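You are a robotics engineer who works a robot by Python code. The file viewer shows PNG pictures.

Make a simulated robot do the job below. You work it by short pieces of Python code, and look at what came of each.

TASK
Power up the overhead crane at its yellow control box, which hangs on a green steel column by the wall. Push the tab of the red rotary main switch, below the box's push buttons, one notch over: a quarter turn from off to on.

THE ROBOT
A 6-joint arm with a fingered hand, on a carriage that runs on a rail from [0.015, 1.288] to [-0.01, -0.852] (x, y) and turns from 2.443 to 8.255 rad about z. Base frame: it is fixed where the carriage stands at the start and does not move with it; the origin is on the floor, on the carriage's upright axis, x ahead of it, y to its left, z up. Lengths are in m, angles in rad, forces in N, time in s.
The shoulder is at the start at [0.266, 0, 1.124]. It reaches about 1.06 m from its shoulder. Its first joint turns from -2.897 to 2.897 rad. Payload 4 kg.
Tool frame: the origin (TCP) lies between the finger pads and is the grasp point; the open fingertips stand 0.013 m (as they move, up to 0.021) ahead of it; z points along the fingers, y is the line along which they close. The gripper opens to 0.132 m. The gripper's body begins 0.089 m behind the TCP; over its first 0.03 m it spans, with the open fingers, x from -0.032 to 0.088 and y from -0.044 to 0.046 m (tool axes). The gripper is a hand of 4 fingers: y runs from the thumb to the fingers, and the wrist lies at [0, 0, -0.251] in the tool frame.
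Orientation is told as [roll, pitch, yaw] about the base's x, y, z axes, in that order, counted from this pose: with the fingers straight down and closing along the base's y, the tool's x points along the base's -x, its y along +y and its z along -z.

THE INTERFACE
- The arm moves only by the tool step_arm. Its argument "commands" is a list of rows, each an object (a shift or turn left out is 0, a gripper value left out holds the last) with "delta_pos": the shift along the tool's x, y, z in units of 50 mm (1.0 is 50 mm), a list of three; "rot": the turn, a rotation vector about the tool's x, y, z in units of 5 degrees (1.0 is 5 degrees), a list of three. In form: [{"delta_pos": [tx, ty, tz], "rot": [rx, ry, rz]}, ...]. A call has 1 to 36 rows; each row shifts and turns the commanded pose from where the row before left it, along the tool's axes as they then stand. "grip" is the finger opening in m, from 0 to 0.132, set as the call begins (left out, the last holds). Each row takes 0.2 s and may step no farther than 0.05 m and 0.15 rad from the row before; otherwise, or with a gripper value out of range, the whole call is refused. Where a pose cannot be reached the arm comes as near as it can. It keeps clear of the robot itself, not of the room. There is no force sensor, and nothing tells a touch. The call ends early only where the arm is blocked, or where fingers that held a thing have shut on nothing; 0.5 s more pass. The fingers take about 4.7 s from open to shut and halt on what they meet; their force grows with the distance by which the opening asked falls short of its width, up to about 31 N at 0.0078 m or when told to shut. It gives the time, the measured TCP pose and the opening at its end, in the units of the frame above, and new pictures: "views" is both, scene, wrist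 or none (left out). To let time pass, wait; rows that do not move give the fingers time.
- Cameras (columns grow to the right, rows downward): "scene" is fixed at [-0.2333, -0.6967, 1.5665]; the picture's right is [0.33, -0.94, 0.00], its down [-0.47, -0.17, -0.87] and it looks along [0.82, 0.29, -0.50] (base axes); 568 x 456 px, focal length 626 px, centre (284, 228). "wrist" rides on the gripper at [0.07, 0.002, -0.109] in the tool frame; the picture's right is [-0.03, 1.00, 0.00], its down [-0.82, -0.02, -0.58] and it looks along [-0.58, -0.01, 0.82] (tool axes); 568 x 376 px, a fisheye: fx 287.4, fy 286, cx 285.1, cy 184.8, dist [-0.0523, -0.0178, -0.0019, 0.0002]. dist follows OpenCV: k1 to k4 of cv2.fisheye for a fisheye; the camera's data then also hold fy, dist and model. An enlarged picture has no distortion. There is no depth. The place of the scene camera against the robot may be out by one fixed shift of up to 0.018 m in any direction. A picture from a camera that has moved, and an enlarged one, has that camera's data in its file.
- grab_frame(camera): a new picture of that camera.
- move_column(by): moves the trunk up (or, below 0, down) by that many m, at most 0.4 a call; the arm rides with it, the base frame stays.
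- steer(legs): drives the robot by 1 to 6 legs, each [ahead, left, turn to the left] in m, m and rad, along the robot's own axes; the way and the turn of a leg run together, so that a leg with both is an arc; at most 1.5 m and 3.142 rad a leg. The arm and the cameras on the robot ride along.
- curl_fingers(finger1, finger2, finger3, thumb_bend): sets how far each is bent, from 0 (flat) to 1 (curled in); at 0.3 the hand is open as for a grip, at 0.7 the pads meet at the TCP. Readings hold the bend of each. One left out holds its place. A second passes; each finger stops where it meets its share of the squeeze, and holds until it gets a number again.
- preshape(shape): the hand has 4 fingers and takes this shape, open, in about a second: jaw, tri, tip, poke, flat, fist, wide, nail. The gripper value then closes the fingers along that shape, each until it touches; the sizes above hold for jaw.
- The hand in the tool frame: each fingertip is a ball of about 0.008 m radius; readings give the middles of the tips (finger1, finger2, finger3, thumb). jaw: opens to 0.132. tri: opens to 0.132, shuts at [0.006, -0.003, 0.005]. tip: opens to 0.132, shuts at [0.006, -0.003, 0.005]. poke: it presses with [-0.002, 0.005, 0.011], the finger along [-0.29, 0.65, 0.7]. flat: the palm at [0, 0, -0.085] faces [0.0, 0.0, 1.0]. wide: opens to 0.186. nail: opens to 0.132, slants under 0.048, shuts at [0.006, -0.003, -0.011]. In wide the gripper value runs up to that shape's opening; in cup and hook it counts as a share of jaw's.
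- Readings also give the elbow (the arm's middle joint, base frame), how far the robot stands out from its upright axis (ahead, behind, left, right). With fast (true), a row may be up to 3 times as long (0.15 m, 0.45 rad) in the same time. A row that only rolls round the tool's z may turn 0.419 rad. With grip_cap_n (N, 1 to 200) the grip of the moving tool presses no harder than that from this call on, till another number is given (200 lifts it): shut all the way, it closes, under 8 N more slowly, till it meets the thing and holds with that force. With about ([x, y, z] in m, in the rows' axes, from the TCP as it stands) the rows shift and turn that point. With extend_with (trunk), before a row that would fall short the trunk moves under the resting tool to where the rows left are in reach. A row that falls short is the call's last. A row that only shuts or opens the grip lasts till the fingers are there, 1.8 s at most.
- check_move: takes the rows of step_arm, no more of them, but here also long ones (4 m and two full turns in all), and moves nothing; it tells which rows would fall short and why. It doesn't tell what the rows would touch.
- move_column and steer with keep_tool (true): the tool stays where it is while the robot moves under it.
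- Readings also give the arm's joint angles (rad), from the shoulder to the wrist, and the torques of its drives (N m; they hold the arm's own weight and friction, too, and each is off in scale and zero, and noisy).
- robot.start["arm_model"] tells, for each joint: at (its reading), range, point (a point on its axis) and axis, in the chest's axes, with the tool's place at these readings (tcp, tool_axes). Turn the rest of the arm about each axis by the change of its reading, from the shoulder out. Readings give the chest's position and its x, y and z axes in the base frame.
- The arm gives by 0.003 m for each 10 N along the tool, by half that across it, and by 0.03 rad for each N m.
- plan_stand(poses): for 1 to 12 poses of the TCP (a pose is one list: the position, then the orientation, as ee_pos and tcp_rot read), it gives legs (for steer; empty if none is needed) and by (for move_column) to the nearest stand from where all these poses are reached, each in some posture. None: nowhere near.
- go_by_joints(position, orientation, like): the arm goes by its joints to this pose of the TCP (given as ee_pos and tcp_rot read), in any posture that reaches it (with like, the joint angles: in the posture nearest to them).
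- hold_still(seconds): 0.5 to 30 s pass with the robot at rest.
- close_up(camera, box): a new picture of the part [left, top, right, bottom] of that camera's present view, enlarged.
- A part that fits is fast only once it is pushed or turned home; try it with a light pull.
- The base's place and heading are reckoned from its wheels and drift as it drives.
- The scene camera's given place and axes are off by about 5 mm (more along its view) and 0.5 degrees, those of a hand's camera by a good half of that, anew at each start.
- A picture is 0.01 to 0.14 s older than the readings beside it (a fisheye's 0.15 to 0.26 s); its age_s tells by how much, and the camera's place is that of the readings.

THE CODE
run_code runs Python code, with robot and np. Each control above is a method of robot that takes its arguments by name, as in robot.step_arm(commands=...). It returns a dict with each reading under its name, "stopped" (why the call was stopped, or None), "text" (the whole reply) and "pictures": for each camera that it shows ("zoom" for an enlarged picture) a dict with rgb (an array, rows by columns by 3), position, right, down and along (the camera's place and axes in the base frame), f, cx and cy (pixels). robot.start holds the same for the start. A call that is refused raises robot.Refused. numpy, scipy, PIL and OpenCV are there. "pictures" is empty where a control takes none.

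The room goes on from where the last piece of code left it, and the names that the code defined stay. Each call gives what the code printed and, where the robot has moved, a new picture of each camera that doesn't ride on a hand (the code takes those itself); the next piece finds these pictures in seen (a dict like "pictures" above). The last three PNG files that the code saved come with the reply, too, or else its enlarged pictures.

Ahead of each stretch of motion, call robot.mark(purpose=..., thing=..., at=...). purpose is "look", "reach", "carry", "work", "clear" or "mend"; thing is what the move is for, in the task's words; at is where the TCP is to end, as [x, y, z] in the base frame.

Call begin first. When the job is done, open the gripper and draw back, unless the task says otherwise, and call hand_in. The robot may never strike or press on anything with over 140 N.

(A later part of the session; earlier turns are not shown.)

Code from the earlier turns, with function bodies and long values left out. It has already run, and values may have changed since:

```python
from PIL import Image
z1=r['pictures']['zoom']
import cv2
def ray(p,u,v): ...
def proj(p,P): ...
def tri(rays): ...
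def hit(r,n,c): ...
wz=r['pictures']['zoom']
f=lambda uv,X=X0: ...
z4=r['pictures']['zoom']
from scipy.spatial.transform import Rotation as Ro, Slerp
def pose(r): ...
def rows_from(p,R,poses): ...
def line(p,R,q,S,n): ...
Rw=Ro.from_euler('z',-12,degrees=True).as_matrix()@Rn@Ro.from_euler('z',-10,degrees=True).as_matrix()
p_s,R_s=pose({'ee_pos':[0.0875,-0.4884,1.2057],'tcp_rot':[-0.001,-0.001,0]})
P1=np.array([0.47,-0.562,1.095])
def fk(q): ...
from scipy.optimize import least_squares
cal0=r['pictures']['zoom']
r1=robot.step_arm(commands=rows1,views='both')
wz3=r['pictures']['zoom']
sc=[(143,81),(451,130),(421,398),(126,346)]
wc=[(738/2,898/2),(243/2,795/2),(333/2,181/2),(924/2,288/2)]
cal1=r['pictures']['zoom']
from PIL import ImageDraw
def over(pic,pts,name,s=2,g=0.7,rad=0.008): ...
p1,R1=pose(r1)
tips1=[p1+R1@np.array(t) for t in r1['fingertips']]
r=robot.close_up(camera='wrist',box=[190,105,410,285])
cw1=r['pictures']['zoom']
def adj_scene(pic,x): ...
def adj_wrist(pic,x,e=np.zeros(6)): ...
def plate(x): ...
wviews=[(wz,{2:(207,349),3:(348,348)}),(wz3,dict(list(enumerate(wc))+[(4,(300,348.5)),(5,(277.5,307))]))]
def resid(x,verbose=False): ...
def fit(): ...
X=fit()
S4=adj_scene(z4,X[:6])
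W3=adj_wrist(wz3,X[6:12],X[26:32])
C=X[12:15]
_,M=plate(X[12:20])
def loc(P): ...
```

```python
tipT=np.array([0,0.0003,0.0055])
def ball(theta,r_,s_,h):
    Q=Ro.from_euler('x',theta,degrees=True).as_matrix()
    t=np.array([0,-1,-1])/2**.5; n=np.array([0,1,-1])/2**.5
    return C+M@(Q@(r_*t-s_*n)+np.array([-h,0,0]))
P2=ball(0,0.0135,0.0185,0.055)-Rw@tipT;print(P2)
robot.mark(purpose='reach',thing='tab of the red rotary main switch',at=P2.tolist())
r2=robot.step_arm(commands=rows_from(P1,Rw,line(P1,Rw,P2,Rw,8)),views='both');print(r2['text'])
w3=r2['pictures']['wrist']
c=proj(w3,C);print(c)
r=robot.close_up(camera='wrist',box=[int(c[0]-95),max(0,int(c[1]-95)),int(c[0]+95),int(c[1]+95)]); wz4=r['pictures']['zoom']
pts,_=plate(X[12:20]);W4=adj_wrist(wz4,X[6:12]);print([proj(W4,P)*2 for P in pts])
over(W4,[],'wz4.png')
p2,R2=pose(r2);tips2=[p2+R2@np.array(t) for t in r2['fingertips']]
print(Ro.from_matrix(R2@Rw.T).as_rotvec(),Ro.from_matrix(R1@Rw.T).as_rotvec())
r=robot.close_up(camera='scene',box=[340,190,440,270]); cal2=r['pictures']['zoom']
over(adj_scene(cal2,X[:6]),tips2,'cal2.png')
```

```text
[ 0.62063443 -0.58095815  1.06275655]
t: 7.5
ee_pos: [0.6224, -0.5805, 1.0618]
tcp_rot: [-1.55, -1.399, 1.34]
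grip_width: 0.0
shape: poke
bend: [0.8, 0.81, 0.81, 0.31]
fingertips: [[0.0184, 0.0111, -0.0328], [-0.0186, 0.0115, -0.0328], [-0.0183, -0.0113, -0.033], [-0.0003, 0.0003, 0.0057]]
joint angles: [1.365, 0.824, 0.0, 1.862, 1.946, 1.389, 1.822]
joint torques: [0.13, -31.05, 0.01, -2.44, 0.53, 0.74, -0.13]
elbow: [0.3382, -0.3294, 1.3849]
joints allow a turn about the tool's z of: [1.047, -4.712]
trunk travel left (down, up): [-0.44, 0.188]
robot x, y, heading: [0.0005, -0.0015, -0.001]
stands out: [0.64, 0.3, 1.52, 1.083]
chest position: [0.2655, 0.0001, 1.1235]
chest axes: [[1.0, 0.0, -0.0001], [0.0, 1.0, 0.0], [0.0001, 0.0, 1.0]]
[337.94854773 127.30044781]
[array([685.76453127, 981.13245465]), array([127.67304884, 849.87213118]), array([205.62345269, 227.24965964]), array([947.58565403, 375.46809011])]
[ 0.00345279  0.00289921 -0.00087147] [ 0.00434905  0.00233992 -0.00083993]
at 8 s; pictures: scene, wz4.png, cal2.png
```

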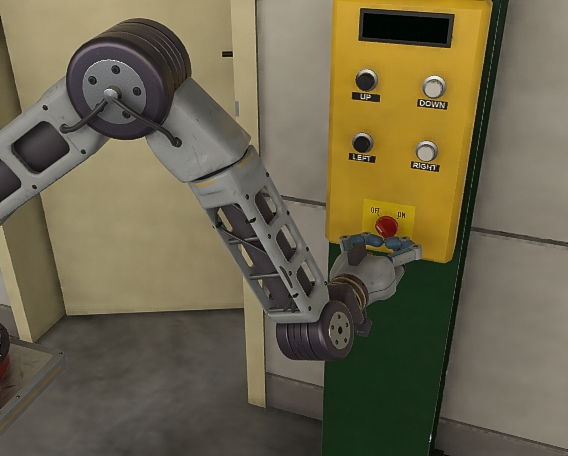

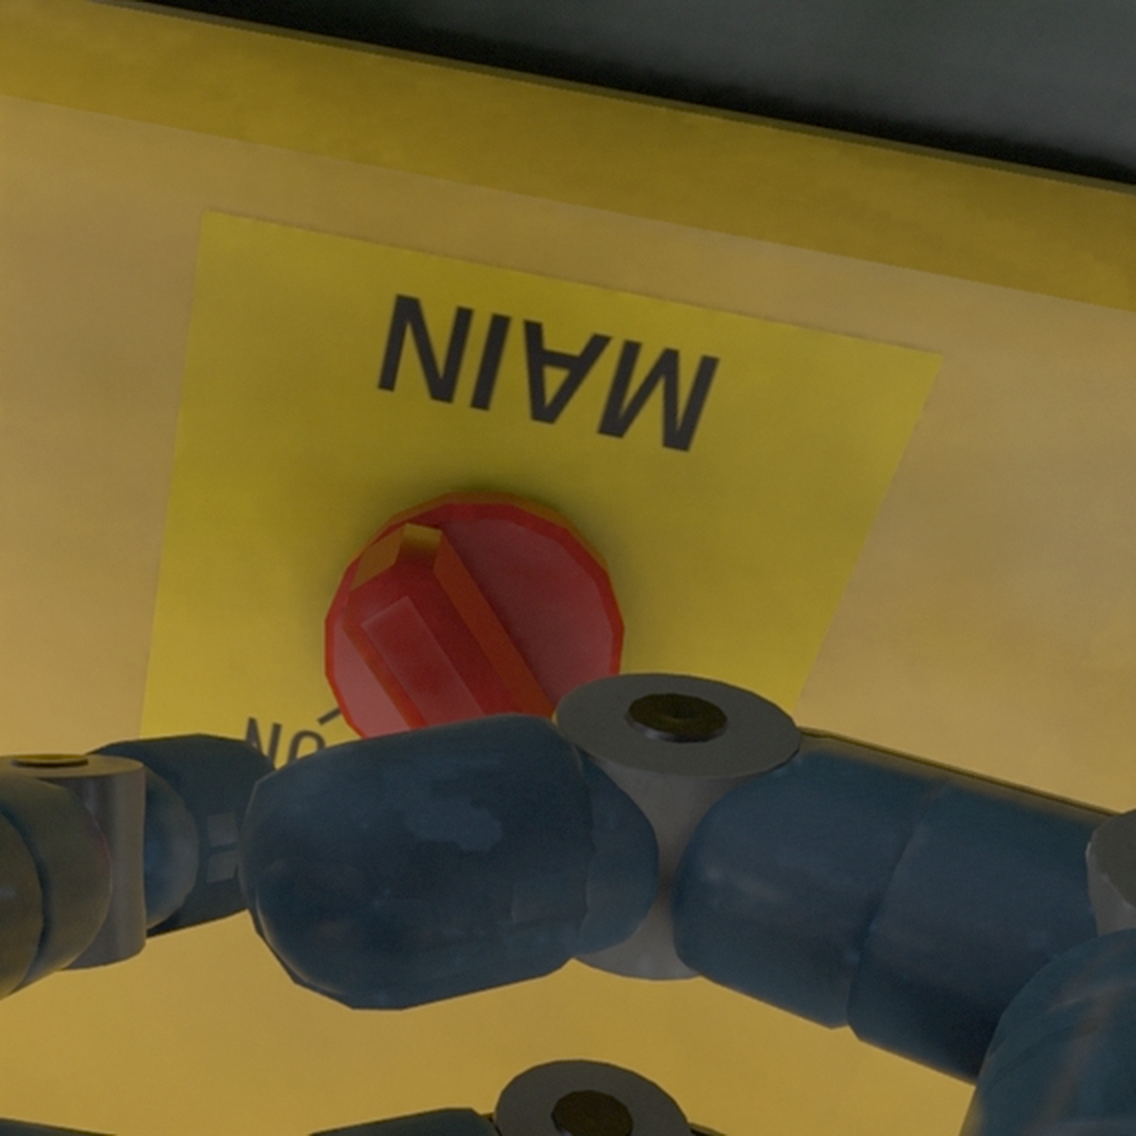

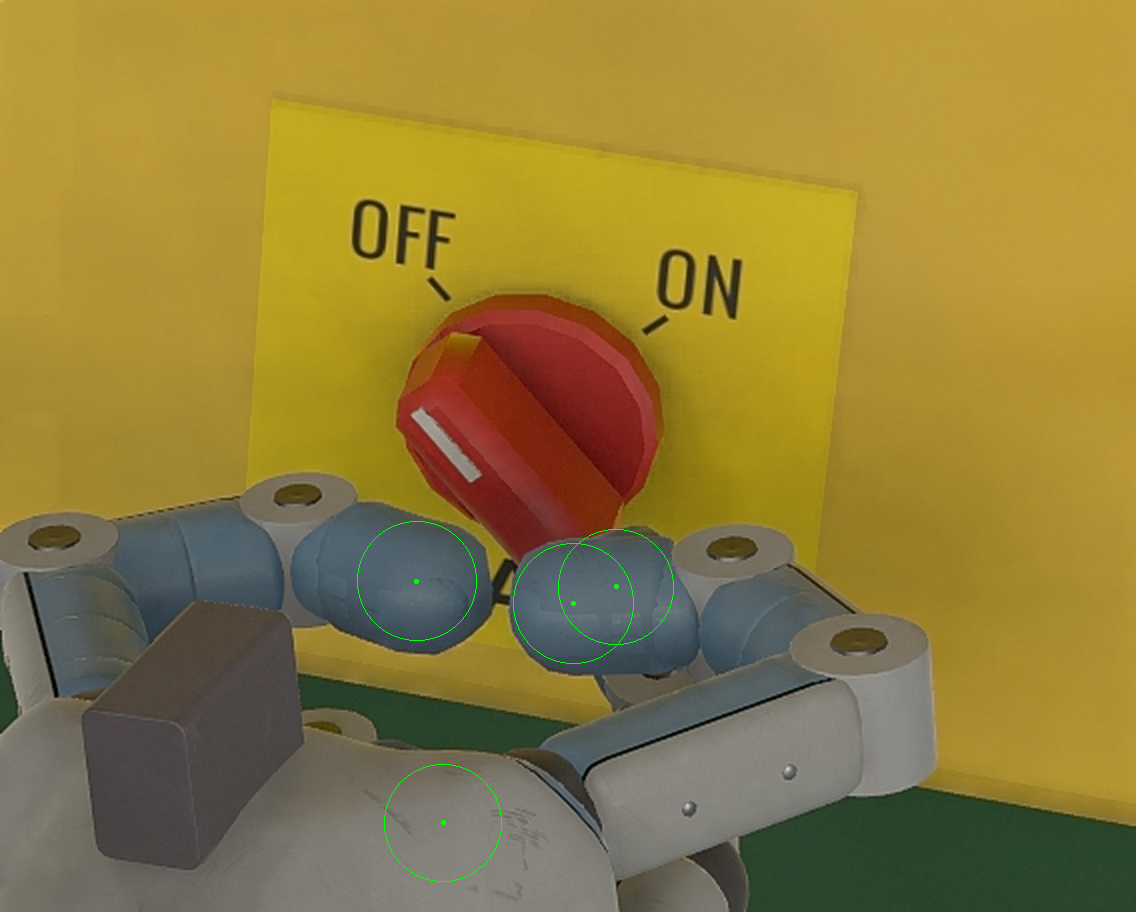

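```python
wviews.append((wz4,{2:(203/2,210/2),3:(942/2,354/2)}))
_res=resid
def resid(x,verbose=False):
    a=_res(x,verbose);S=adj_scene(cal2,x[:6]);e=x[32:38]
    b=[(proj(S,tips2[i]+e[:3])-np.array(uv)/2)/4 for i,uv in[(1,(418,587)),(2,(578,608))]]
    return np.concatenate([a]+b)
X=fit();print(X[20:].reshape(-1,6).round(4))
C=X[12:15];_,M=plate(X[12:20])
print('ball',loc(tips2[3]+X[32:35]))
print('fk',fk(np.array(r1['joint angles']))[0]-P1,fk(np.array(r2['joint angles']))[0]-P2)
W4=adj_wrist(wz4,X[6:12],X[32:38]);W3=adj_wrist(wz3,X[6:12],X[26:32])
for a,b in[((408,597),(499,468)),((362,625),(462,497)),((433,569),(519,449)),((443,531),(526,448))]:
    P,e=tri([ray(W4,a[0]/2,a[1]/2),ray(W3,b[0]/2,b[1]/2)]);print(loc(P),e[0])
```

```text
[ 0.1 -0.4  0.8]
[ 0.6 -0.1 -0.3]
[ 0.4  0.5 -0.4]
[-0.2  0.8 -0.4]
[ 0.2  0.3  0.2  0.2 -0.7 -0.9 -0.4  0.3  0.5]
[ 0.2 -0.5  0.5 -0.   0.7 -0.6  0.2 -0.4  0.6]
[-0.1  0.2]
[ 0.7 -0.1]
[0.4 0.4]
[-0.5 -0.3]
[0.2 0.2]
[-0.2 -0.1]
[ 0.5 -0.1]
[-0.3  0.3]
[-0.1 -0.3]
[-0.2 -0.2]
[-0.1  0.1]
[-0.2 -0. ]
[ 0.7 -0.2]
[-0.4  0. ]
[ 0.2 -0.2]
[0.2 0.6]
[-0.1 -0. ]
[0.1 0.4]
[-0.8 -0.2]
[-0.1 -0.2]
[ 0. -0.]
[ 0. -0.]
[ 0.6 -0.3]
[ 0.0014 -0.0036  0.0078  0.0048 -0.0008 -0.0026] [ 0.0013  0.0015 -0.0012 -0.0011  0.0042 -0.0022]
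[ 0.6839 -0.5601  1.0582  0.0855 -0.015   0.0302  0.0172  0.004 ] [0.0011 0.0007 0.0008 0.0004 0.0067 0.0007 0.0003 0.0003]
[[ 0.0001  0.0002  0.0001  0.0003 -0.0007  0.0007]
 [ 0.0001 -0.0004 -0.0005 -0.      0.0011 -0.0009]
 [-0.0002  0.0002  0.0003  0.0003 -0.0006  0.0009]]
ball [0.0557 0.0126 0.0184]
fk [ 0.0002931   0.00010762 -0.0019214 ] [ 0.00095845  0.00050846 -0.0016216 ]
[ 0.0311  0.0161 -0.0032] 3.4505360898870334e-05
[0.0308 0.0161 0.0028] 9.824804224319768e-06
[ 0.0276  0.0165 -0.0063] 6.246531431994599e-05
[ 0.0111  0.0159 -0.006 ] 4.3813908879132664e-06
at 8 s; pictures: none, as the robot has not moved
```

```python
b2=tips2[3]+X[32:35]          # present ball centre
def go_balls(b_from,bs,views='both'):
    return robot.step_arm(commands=rows_from(b_from,Rw,[(b,Rw) for b in bs]),views=views)
H=0.0225
bin_=ball(0,0.0122,0.0184,H)
robot.mark(purpose='work',thing='tab of the red rotary main switch',at=(ball(90,0.012,0.014,H)-Rw@tipT).tolist())
bs=[b for b,_ in line(b2,Rw,bin_,Rw,5)]+[ball(0,0.012,0.016,H),ball(0,0.012,0.0135,H)]+[ball(t,0.012,0.0135,H) for t in(7.5,15,22.5,30)]
r3=go_balls(b2,bs);blast=bs[-1];print(r3['text'])
def look(rr,tag):
    p,R=pose(rr);tips=[p+R@np.array(t) for t in rr['fingertips']];print('ball',loc(tips[3]),'cmd',loc(blast))
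    z=robot.close_up(camera='scene',box=[340,185,435,261])['pictures']['zoom'];S=adj_scene(z,X[:6]);over(S,tips[3:],tag+'s.png')
    z=robot.close_up(camera='wrist',box=[220,85,400,265])['pictures']['zoom'];W=adj_wrist(z,X[6:12]);over(W,tips[3:],tag+'w.png')
    return S,W
S,W=look(r3,'a')
```

```text
t: 10.1
ee_pos: [0.6554, -0.5759, 1.0493]
tcp_rot: [-1.548, -1.399, 1.338]
grip_width: 0.0
shape: poke
bend: [0.8, 0.81, 0.81, 0.31]
fingertips: [[0.0184, 0.0111, -0.0328], [-0.0186, 0.0115, -0.0328], [-0.0183, -0.0113, -0.033], [0.0011, -0.0003, 0.0062]]
joint angles: [1.304, 0.853, 0.0, 1.845, 2.007, 1.368, 1.799]
joint torques: [-0.48, -30.74, 0.11, -2.16, 0.1, 0.7, -0.09]
elbow: [0.3564, -0.3338, 1.3723]
joints allow a turn about the tool's z of: [1.222, -4.712]
trunk travel left (down, up): [-0.44, 0.188]
robot x, y, heading: [0.0005, -0.0015, -0.001]
stands out: [0.673, 0.3, 1.52, 1.083]
chest position: [0.2654, 0.0001, 1.1235]
chest axes: [[1.0, 0.0, 0.0], [0.0, 1.0, 0.0], [0.0, 0.0, 1.0]]
ball [0.0222 0.0197 0.0056] cmd [0.0225 0.0171 0.0057]
at 10 s; pictures: scene, as.png, aw.png
```

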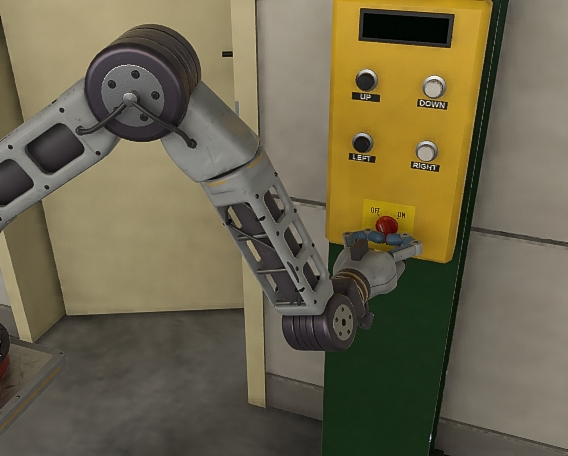

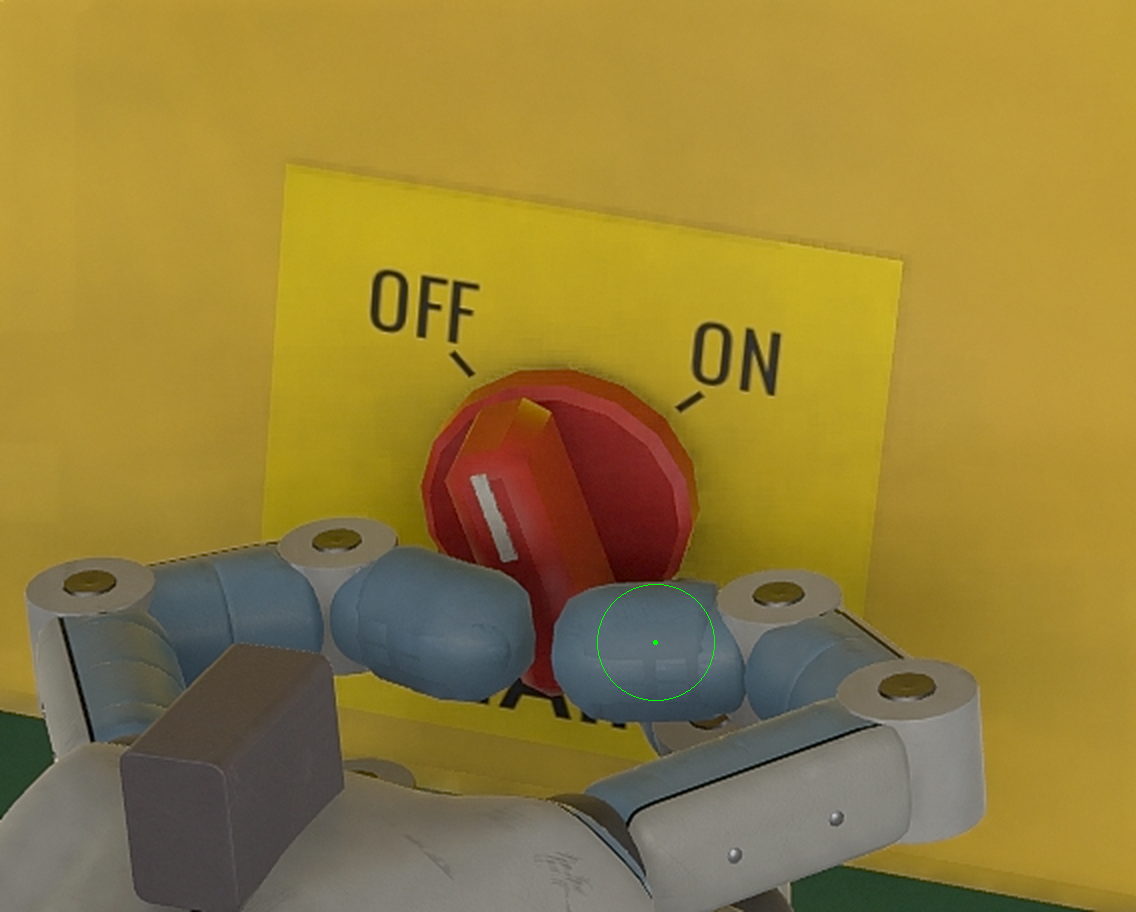

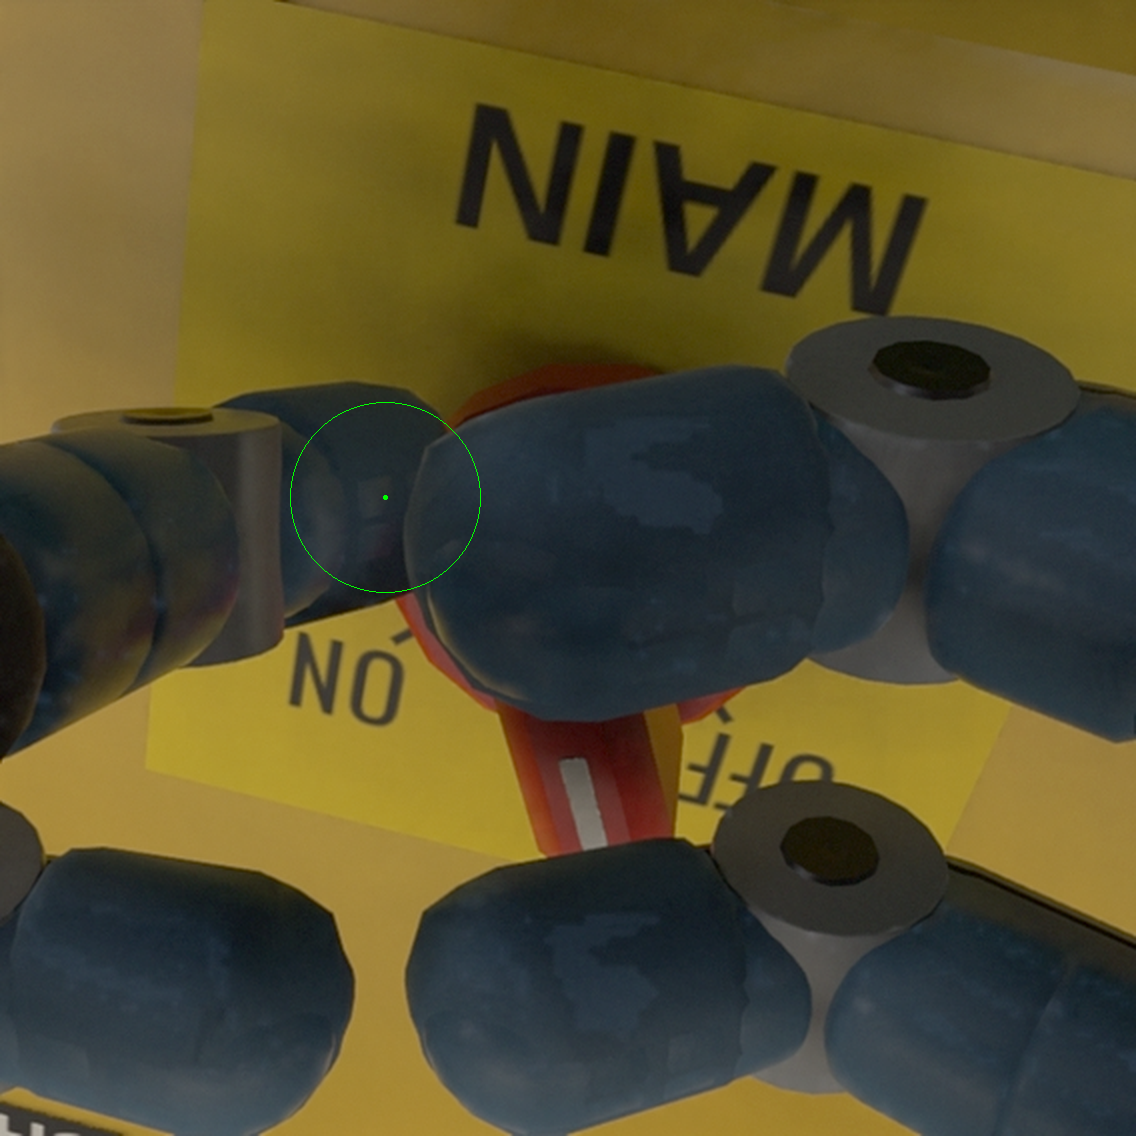

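```python
def ang(pic,a,b):
    A,B=[hit(ray(pic,u/2,v/2),[1,0,0],C[0]-0.0305) for u,v in(a,b)];d=A-B
    return np.degrees(np.arctan2(d[2],d[1]))-45
print('angle before',ang(S,(478,476),(510,560)))
bs=[ball(t,r_,0.0135,H) for t,r_ in[(38,0.011),(46,0.0105),(54,0.0105),(62,0.0105),(70,0.0105),(78,0.0105),(85,0.0105),(90,0.0105)]]
r4=go_balls(blast,bs);blast=bs[-1];print(r4['text'])
S,W=look(r4,'b')
```

```text
angle before 21.489247008201005
t: 12.3
ee_pos: [0.6552, -0.562, 1.0402]
tcp_rot: [-1.546, -1.401, 1.338]
grip_width: 0.0
shape: poke
bend: [0.8, 0.81, 0.81, 0.13]
fingertips: [[0.0184, 0.0111, -0.0328], [-0.0186, 0.0115, -0.0328], [-0.0183, -0.0113, -0.033], [0.0001, 0.0, 0.005]]
joint angles: [1.297, 0.857, 0.0, 1.887, 2.023, 1.384, 1.758]
joint torques: [-1.32, -31.43, 0.19, -2.49, 0.26, 1.21, -0.25]
elbow: [0.3599, -0.3328, 1.3701]
joints allow a turn about the tool's z of: [1.222, -4.712]
trunk travel left (down, up): [-0.44, 0.188]
robot x, y, heading: [0.0005, -0.0015, -0.001]
stands out: [0.673, 0.3, 1.52, 1.083]
chest position: [0.2655, -0.0, 1.1235]
chest axes: [[1.0, 0.0001, -0.0001], [-0.0001, 1.0, 0.0001], [0.0001, -0.0001, 1.0]]
ball [ 0.0237  0.0152 -0.0105] cmd [ 0.0225  0.0135 -0.0105]
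at 13 s; pictures: scene, bs.png, bw.png
```

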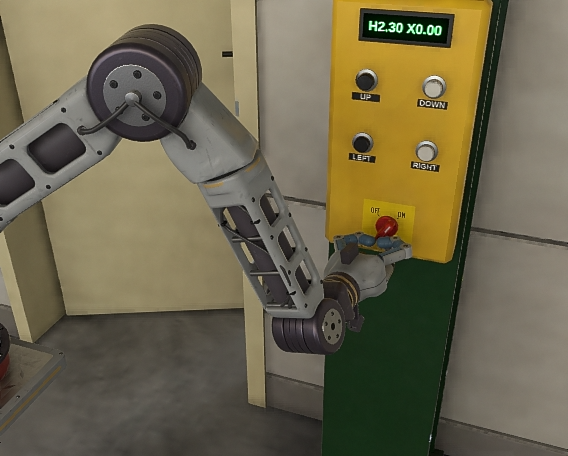

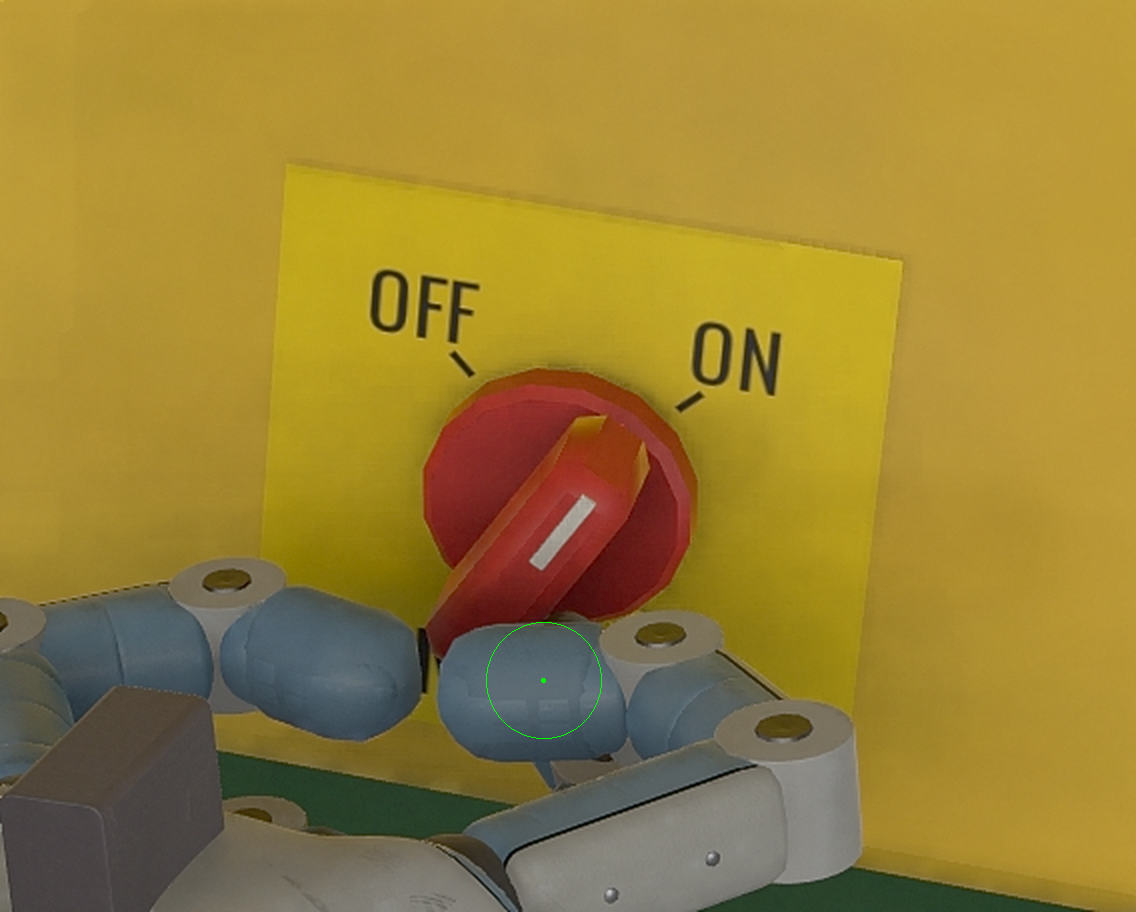

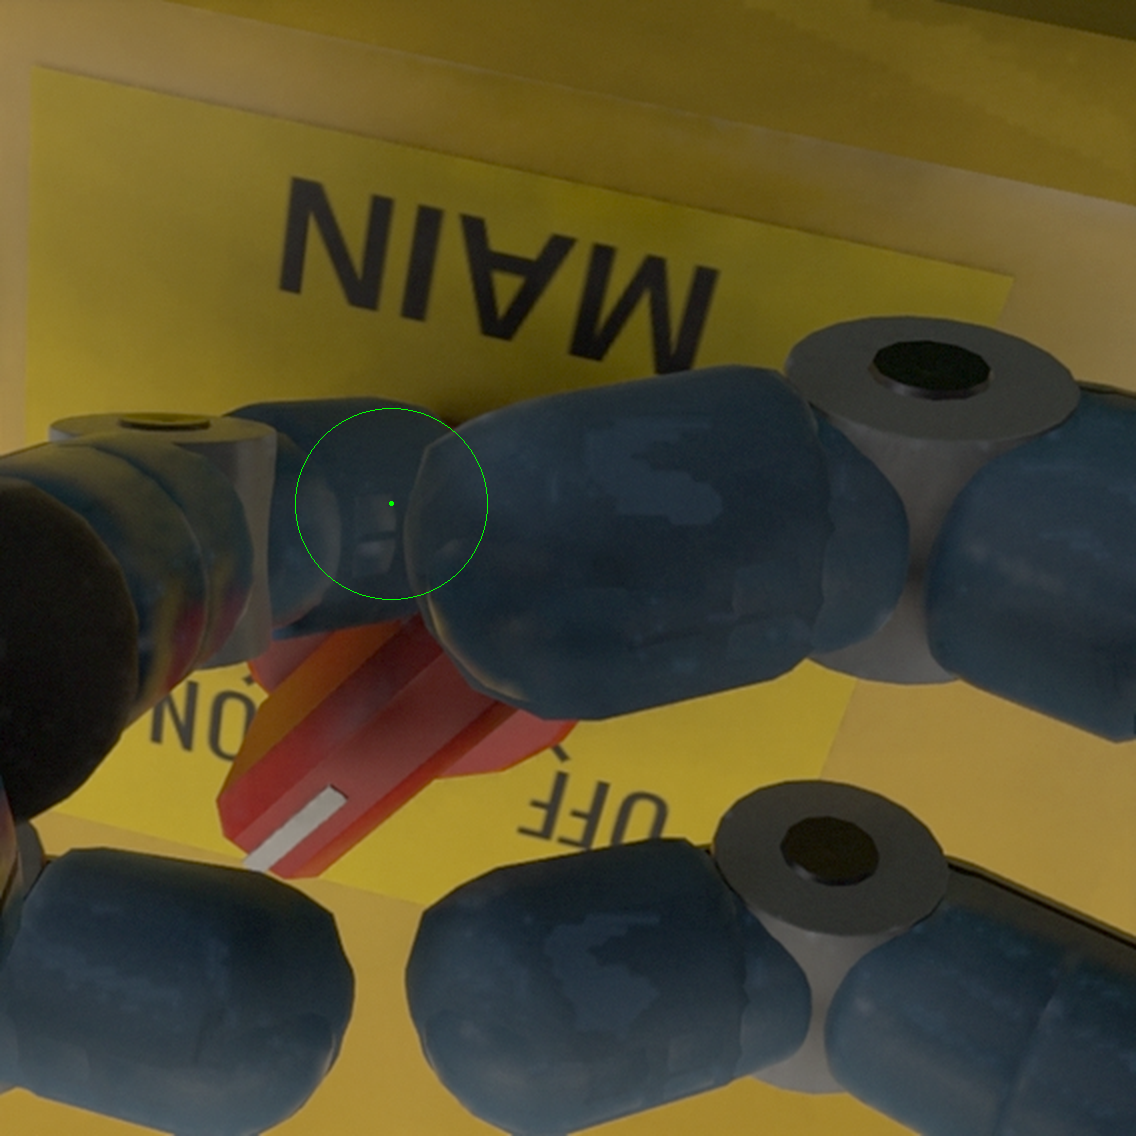

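```python
print(ang(S,(589,498),(536,567)),ang(W,(255,866),(340,791)))
for rr in(r2,r3,r4): print(rr['joint torques'])
```

```text
72.82325220305601 75.29361932800207
[0.13, -31.05, 0.01, -2.44, 0.53, 0.74, -0.13]
[-0.48, -30.74, 0.11, -2.16, 0.1, 0.7, -0.09]
[-1.32, -31.43, 0.19, -2.49, 0.26, 1.21, -0.25]
at 13 s; pictures: none, as the robot has not moved
```

```python
bs=[ball(90,0.0115,0.0122,H),ball(90,0.0123,0.0108,H),ball(90,0.0128,0.0095,H)]
r5=go_balls(blast,bs);blast=bs[-1];print(r5['text'])
S,W=look(r5,'c')
def auto_ang(pic):
    im=pic['rgb'].astype(int);c=proj(pic,C-[0.0305,0,0])
    yy,xx=np.mgrid[:im.shape[0],:im.shape[1]]
    m=(im.min(2)>110)&(np.ptp(im,axis=2)<35)&(np.hypot(xx-c[0],yy-c[1])<70)&(yy<c[1])
    n,lab,st,_=cv2.connectedComponentsWithStats(m.astype(np.uint8));m=lab==1+np.argmax(st[1:,4])
    P=np.array([hit(ray(pic,u,v),[1,0,0],C[0]-0.0305)[1:] for u,v in zip(xx[m],yy[m])])
    d=np.linalg.svd(P-P.mean(0))[2][0];d*=np.sign(d[1])
    return np.degrees(np.arctan2(d[1],d[0]))-45,m.sum()
print(auto_ang(S),auto_ang(adj_scene(z1,X[:6])))
```

```text
t: 13.7
ee_pos: [0.655, -0.5564, 1.0417]
tcp_rot: [-1.546, -1.401, 1.337]
grip_width: 0.0
shape: poke
bend: [0.8, 0.81, 0.81, 0.31]
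fingertips: [[0.0184, 0.0111, -0.0328], [-0.0186, 0.0115, -0.0328], [-0.0183, -0.0113, -0.033], [0.0011, -0.0002, 0.0048]]
joint angles: [1.293, 0.848, 0.0, 1.902, 2.026, 1.388, 1.749]
joint torques: [-0.83, -31.56, -0.53, -2.22, 0.26, 1.15, -0.08]
elbow: [0.3605, -0.3312, 1.3726]
joints allow a turn about the tool's z of: [1.222, -4.712]
trunk travel left (down, up): [-0.44, 0.188]
robot x, y, heading: [0.0005, -0.0015, -0.001]
stands out: [0.672, 0.3, 1.52, 1.083]
chest position: [0.2655, 0.0001, 1.1235]
chest axes: [[1.0, 0.0, 0.0], [0.0, 1.0, 0.0], [0.0, 0.0, 1.0]]
ball [ 0.0243  0.011  -0.0138] cmd [ 0.0225  0.0095 -0.0128]
(np.float64(102.75117057518801), np.int64(4)) (np.float64(0.5347632919802692), np.int64(272))
at 14 s; pictures: scene, cs.png, cw.png
```

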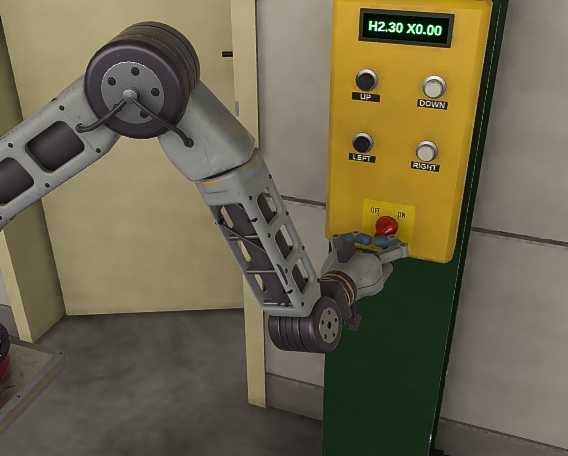

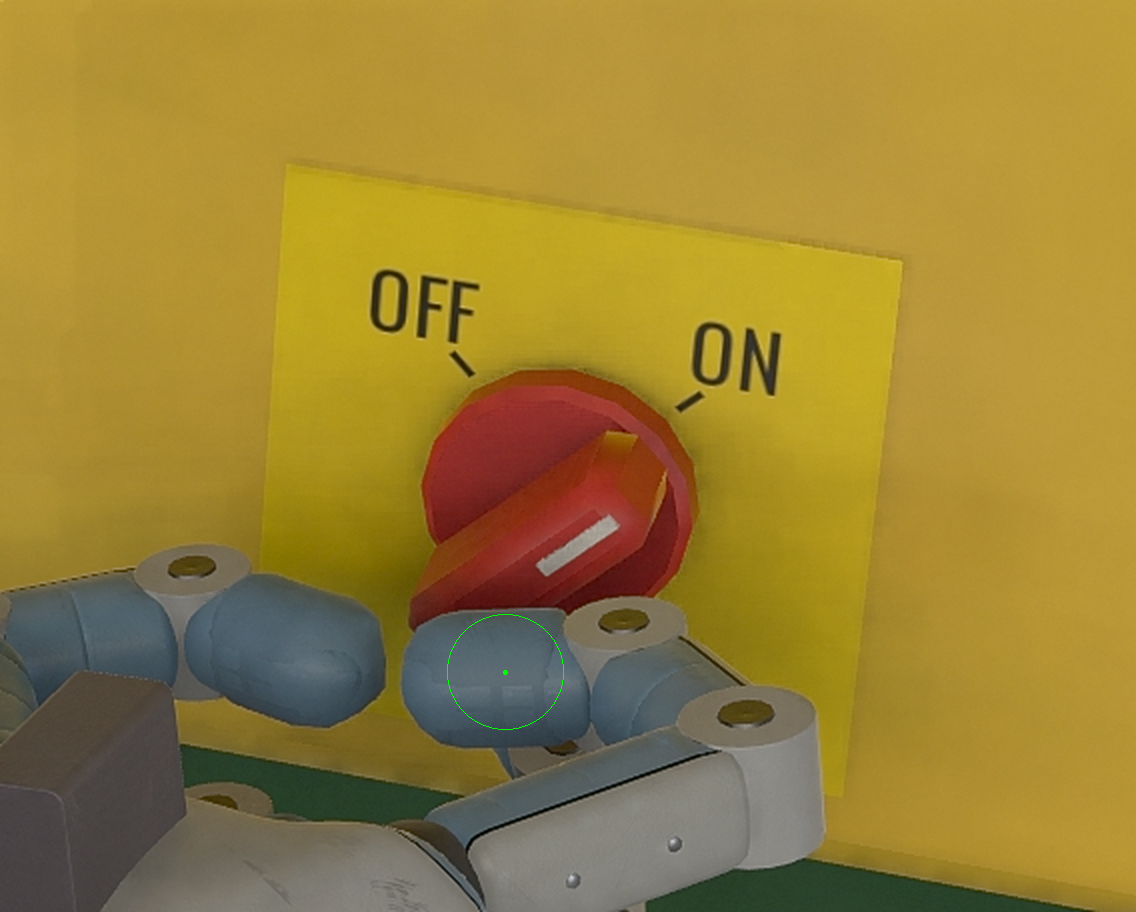

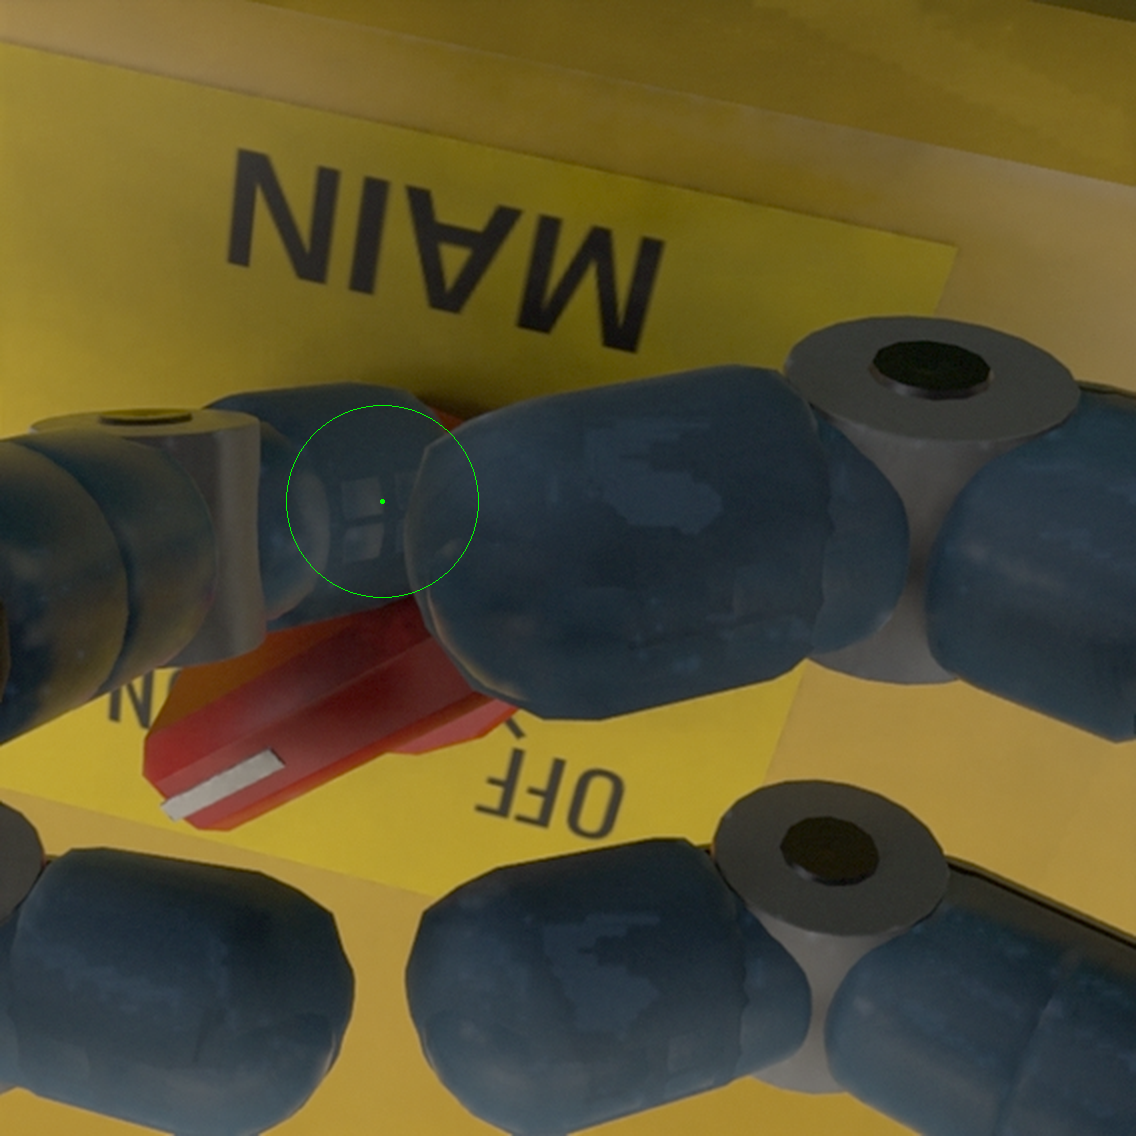

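```python
print('angle',ang(S,(615,520),(541,571)),ang(W,(168,812),(278,757)))
bo=ball(90,0.0128,0.019,0.032);be=ball(90,0.0128,0.022,0.20)
robot.mark(purpose='clear',thing='tab of the red rotary main switch',at=(be-Rw@tipT).tolist())
bs=[ball(90,0.0128,0.0135,H+0.0005),ball(90,0.0128,0.017,0.026),bo]+[b for b,_ in line(bo,Rw,be,Rw,7)]
r6=go_balls(blast,bs,views='none');blast=bs[-1]
if not r6['stopped']: r6=robot.preshape(shape='jaw')
print(r6['text'])
z=robot.close_up(camera='scene',box=[340,185,435,261])['pictures']['zoom'];S=adj_scene(z,X[:6]);over(S,[],'ds.png')
w=robot.grab_frame(camera='wrist')['pictures']['wrist'];c=proj(w,C)
z=robot.close_up(camera='wrist',box=[int(c[0]-50),max(0,int(c[1]-50)),int(c[0]+50),int(c[1]+50)])['pictures']['zoom'];W=adj_wrist(z,X[6:12]);over(W,[],'dw.png')
```

```text
angle 88.84702997473283 89.5436462845932
t: 17.1
ee_pos: [0.4766, -0.5613, 1.0349]
tcp_rot: [-1.548, -1.398, 1.338]
grip_width: 0.1309
shape: jaw
bend: [0.32, 0.32, 0.32, 0.3]
fingertips: [[0.0181, 0.0696, 0.006], [-0.0176, 0.0714, 0.0063], [-0.0182, -0.0706, 0.0061], [0.0158, -0.072, 0.0063]]
joint angles: [1.637, 0.85, 0.0, 1.943, 1.705, 1.518, 1.745]
joint torques: [-0.48, -30.21, -0.33, -2.29, 0.25, 0.94, -0.16]
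elbow: [0.2453, -0.3451, 1.375]
trunk travel left (down, up): [-0.44, 0.188]
robot x, y, heading: [0.0005, -0.0015, -0.001]
stands out: [0.508, 0.3, 1.52, 1.083]
chest position: [0.2654, 0.0001, 1.1235]
chest axes: [[1.0, 0.0, 0.0], [0.0, 1.0, 0.0], [0.0, 0.0, 1.0]]
at 17 s; pictures: scene, ds.png, dw.png
```

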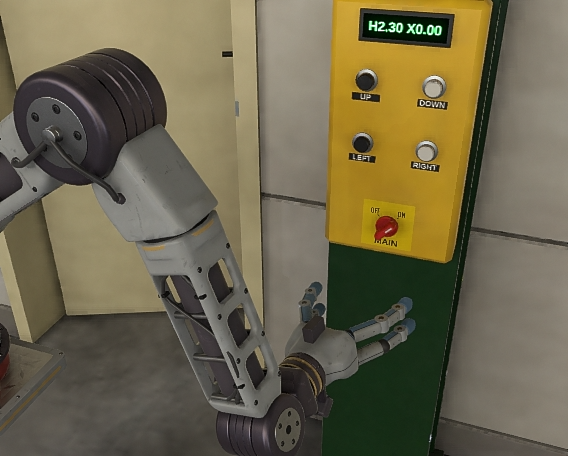

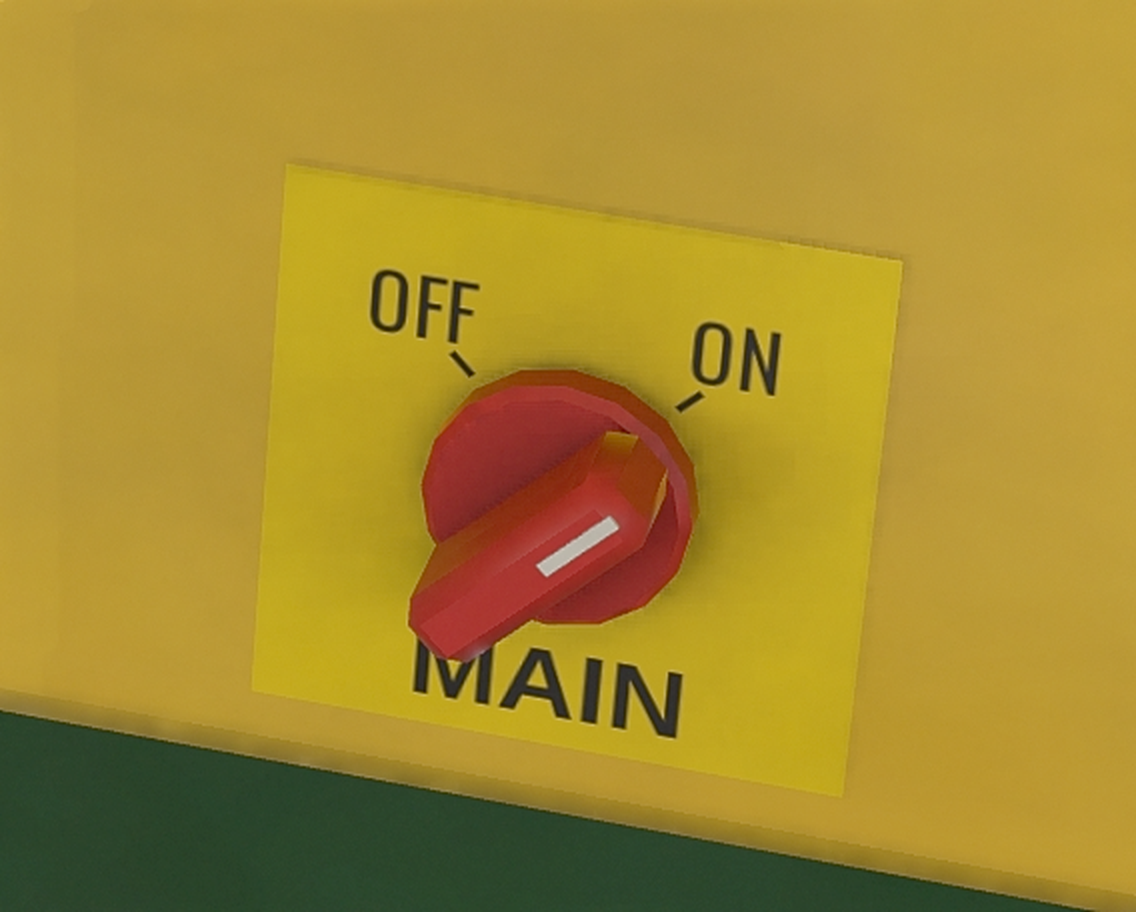

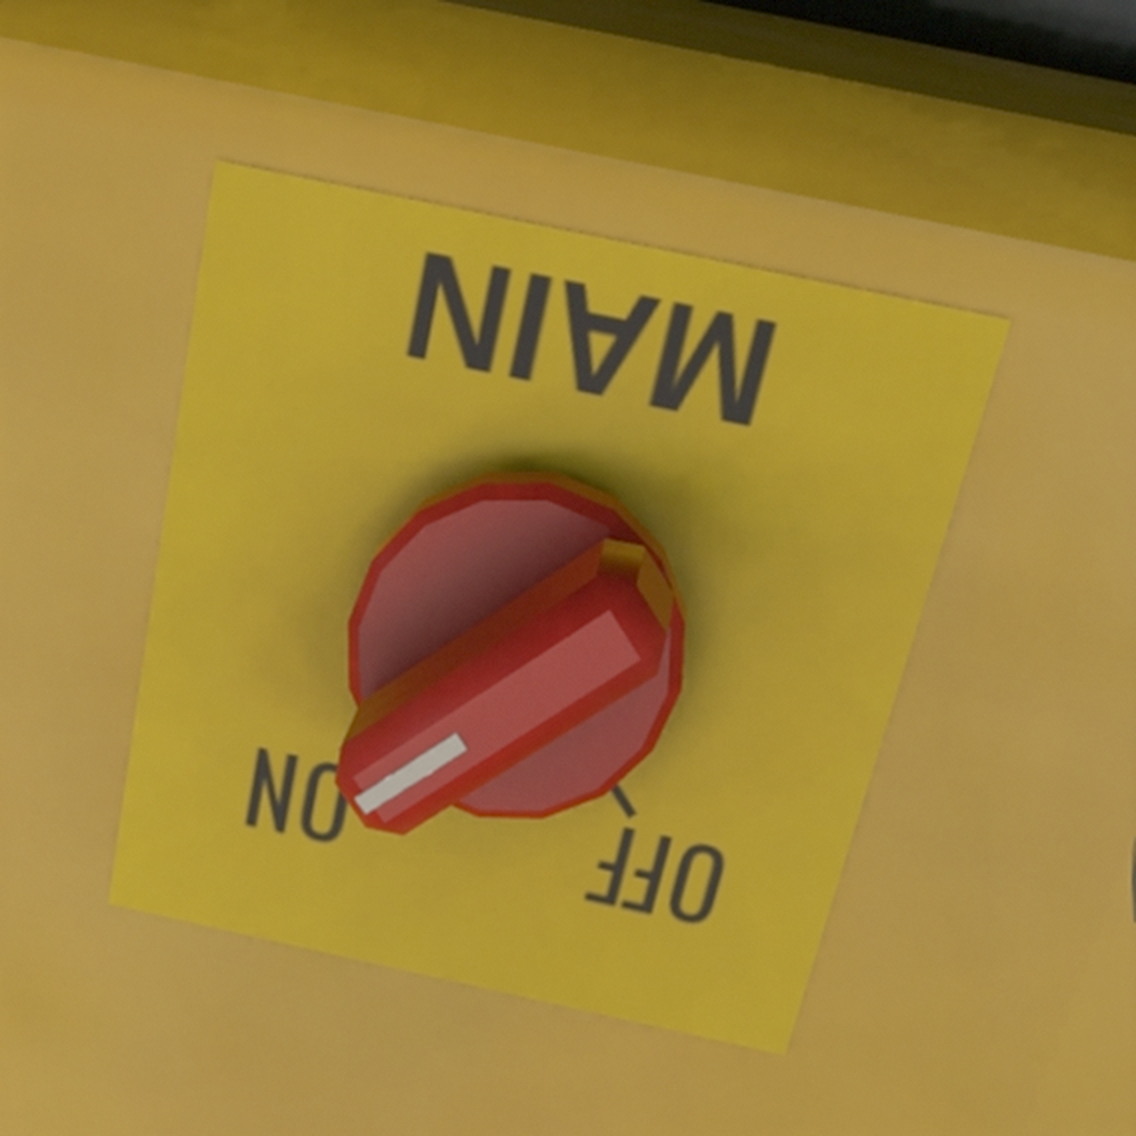

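Request:
hand_in()

```text
Handed in.
```

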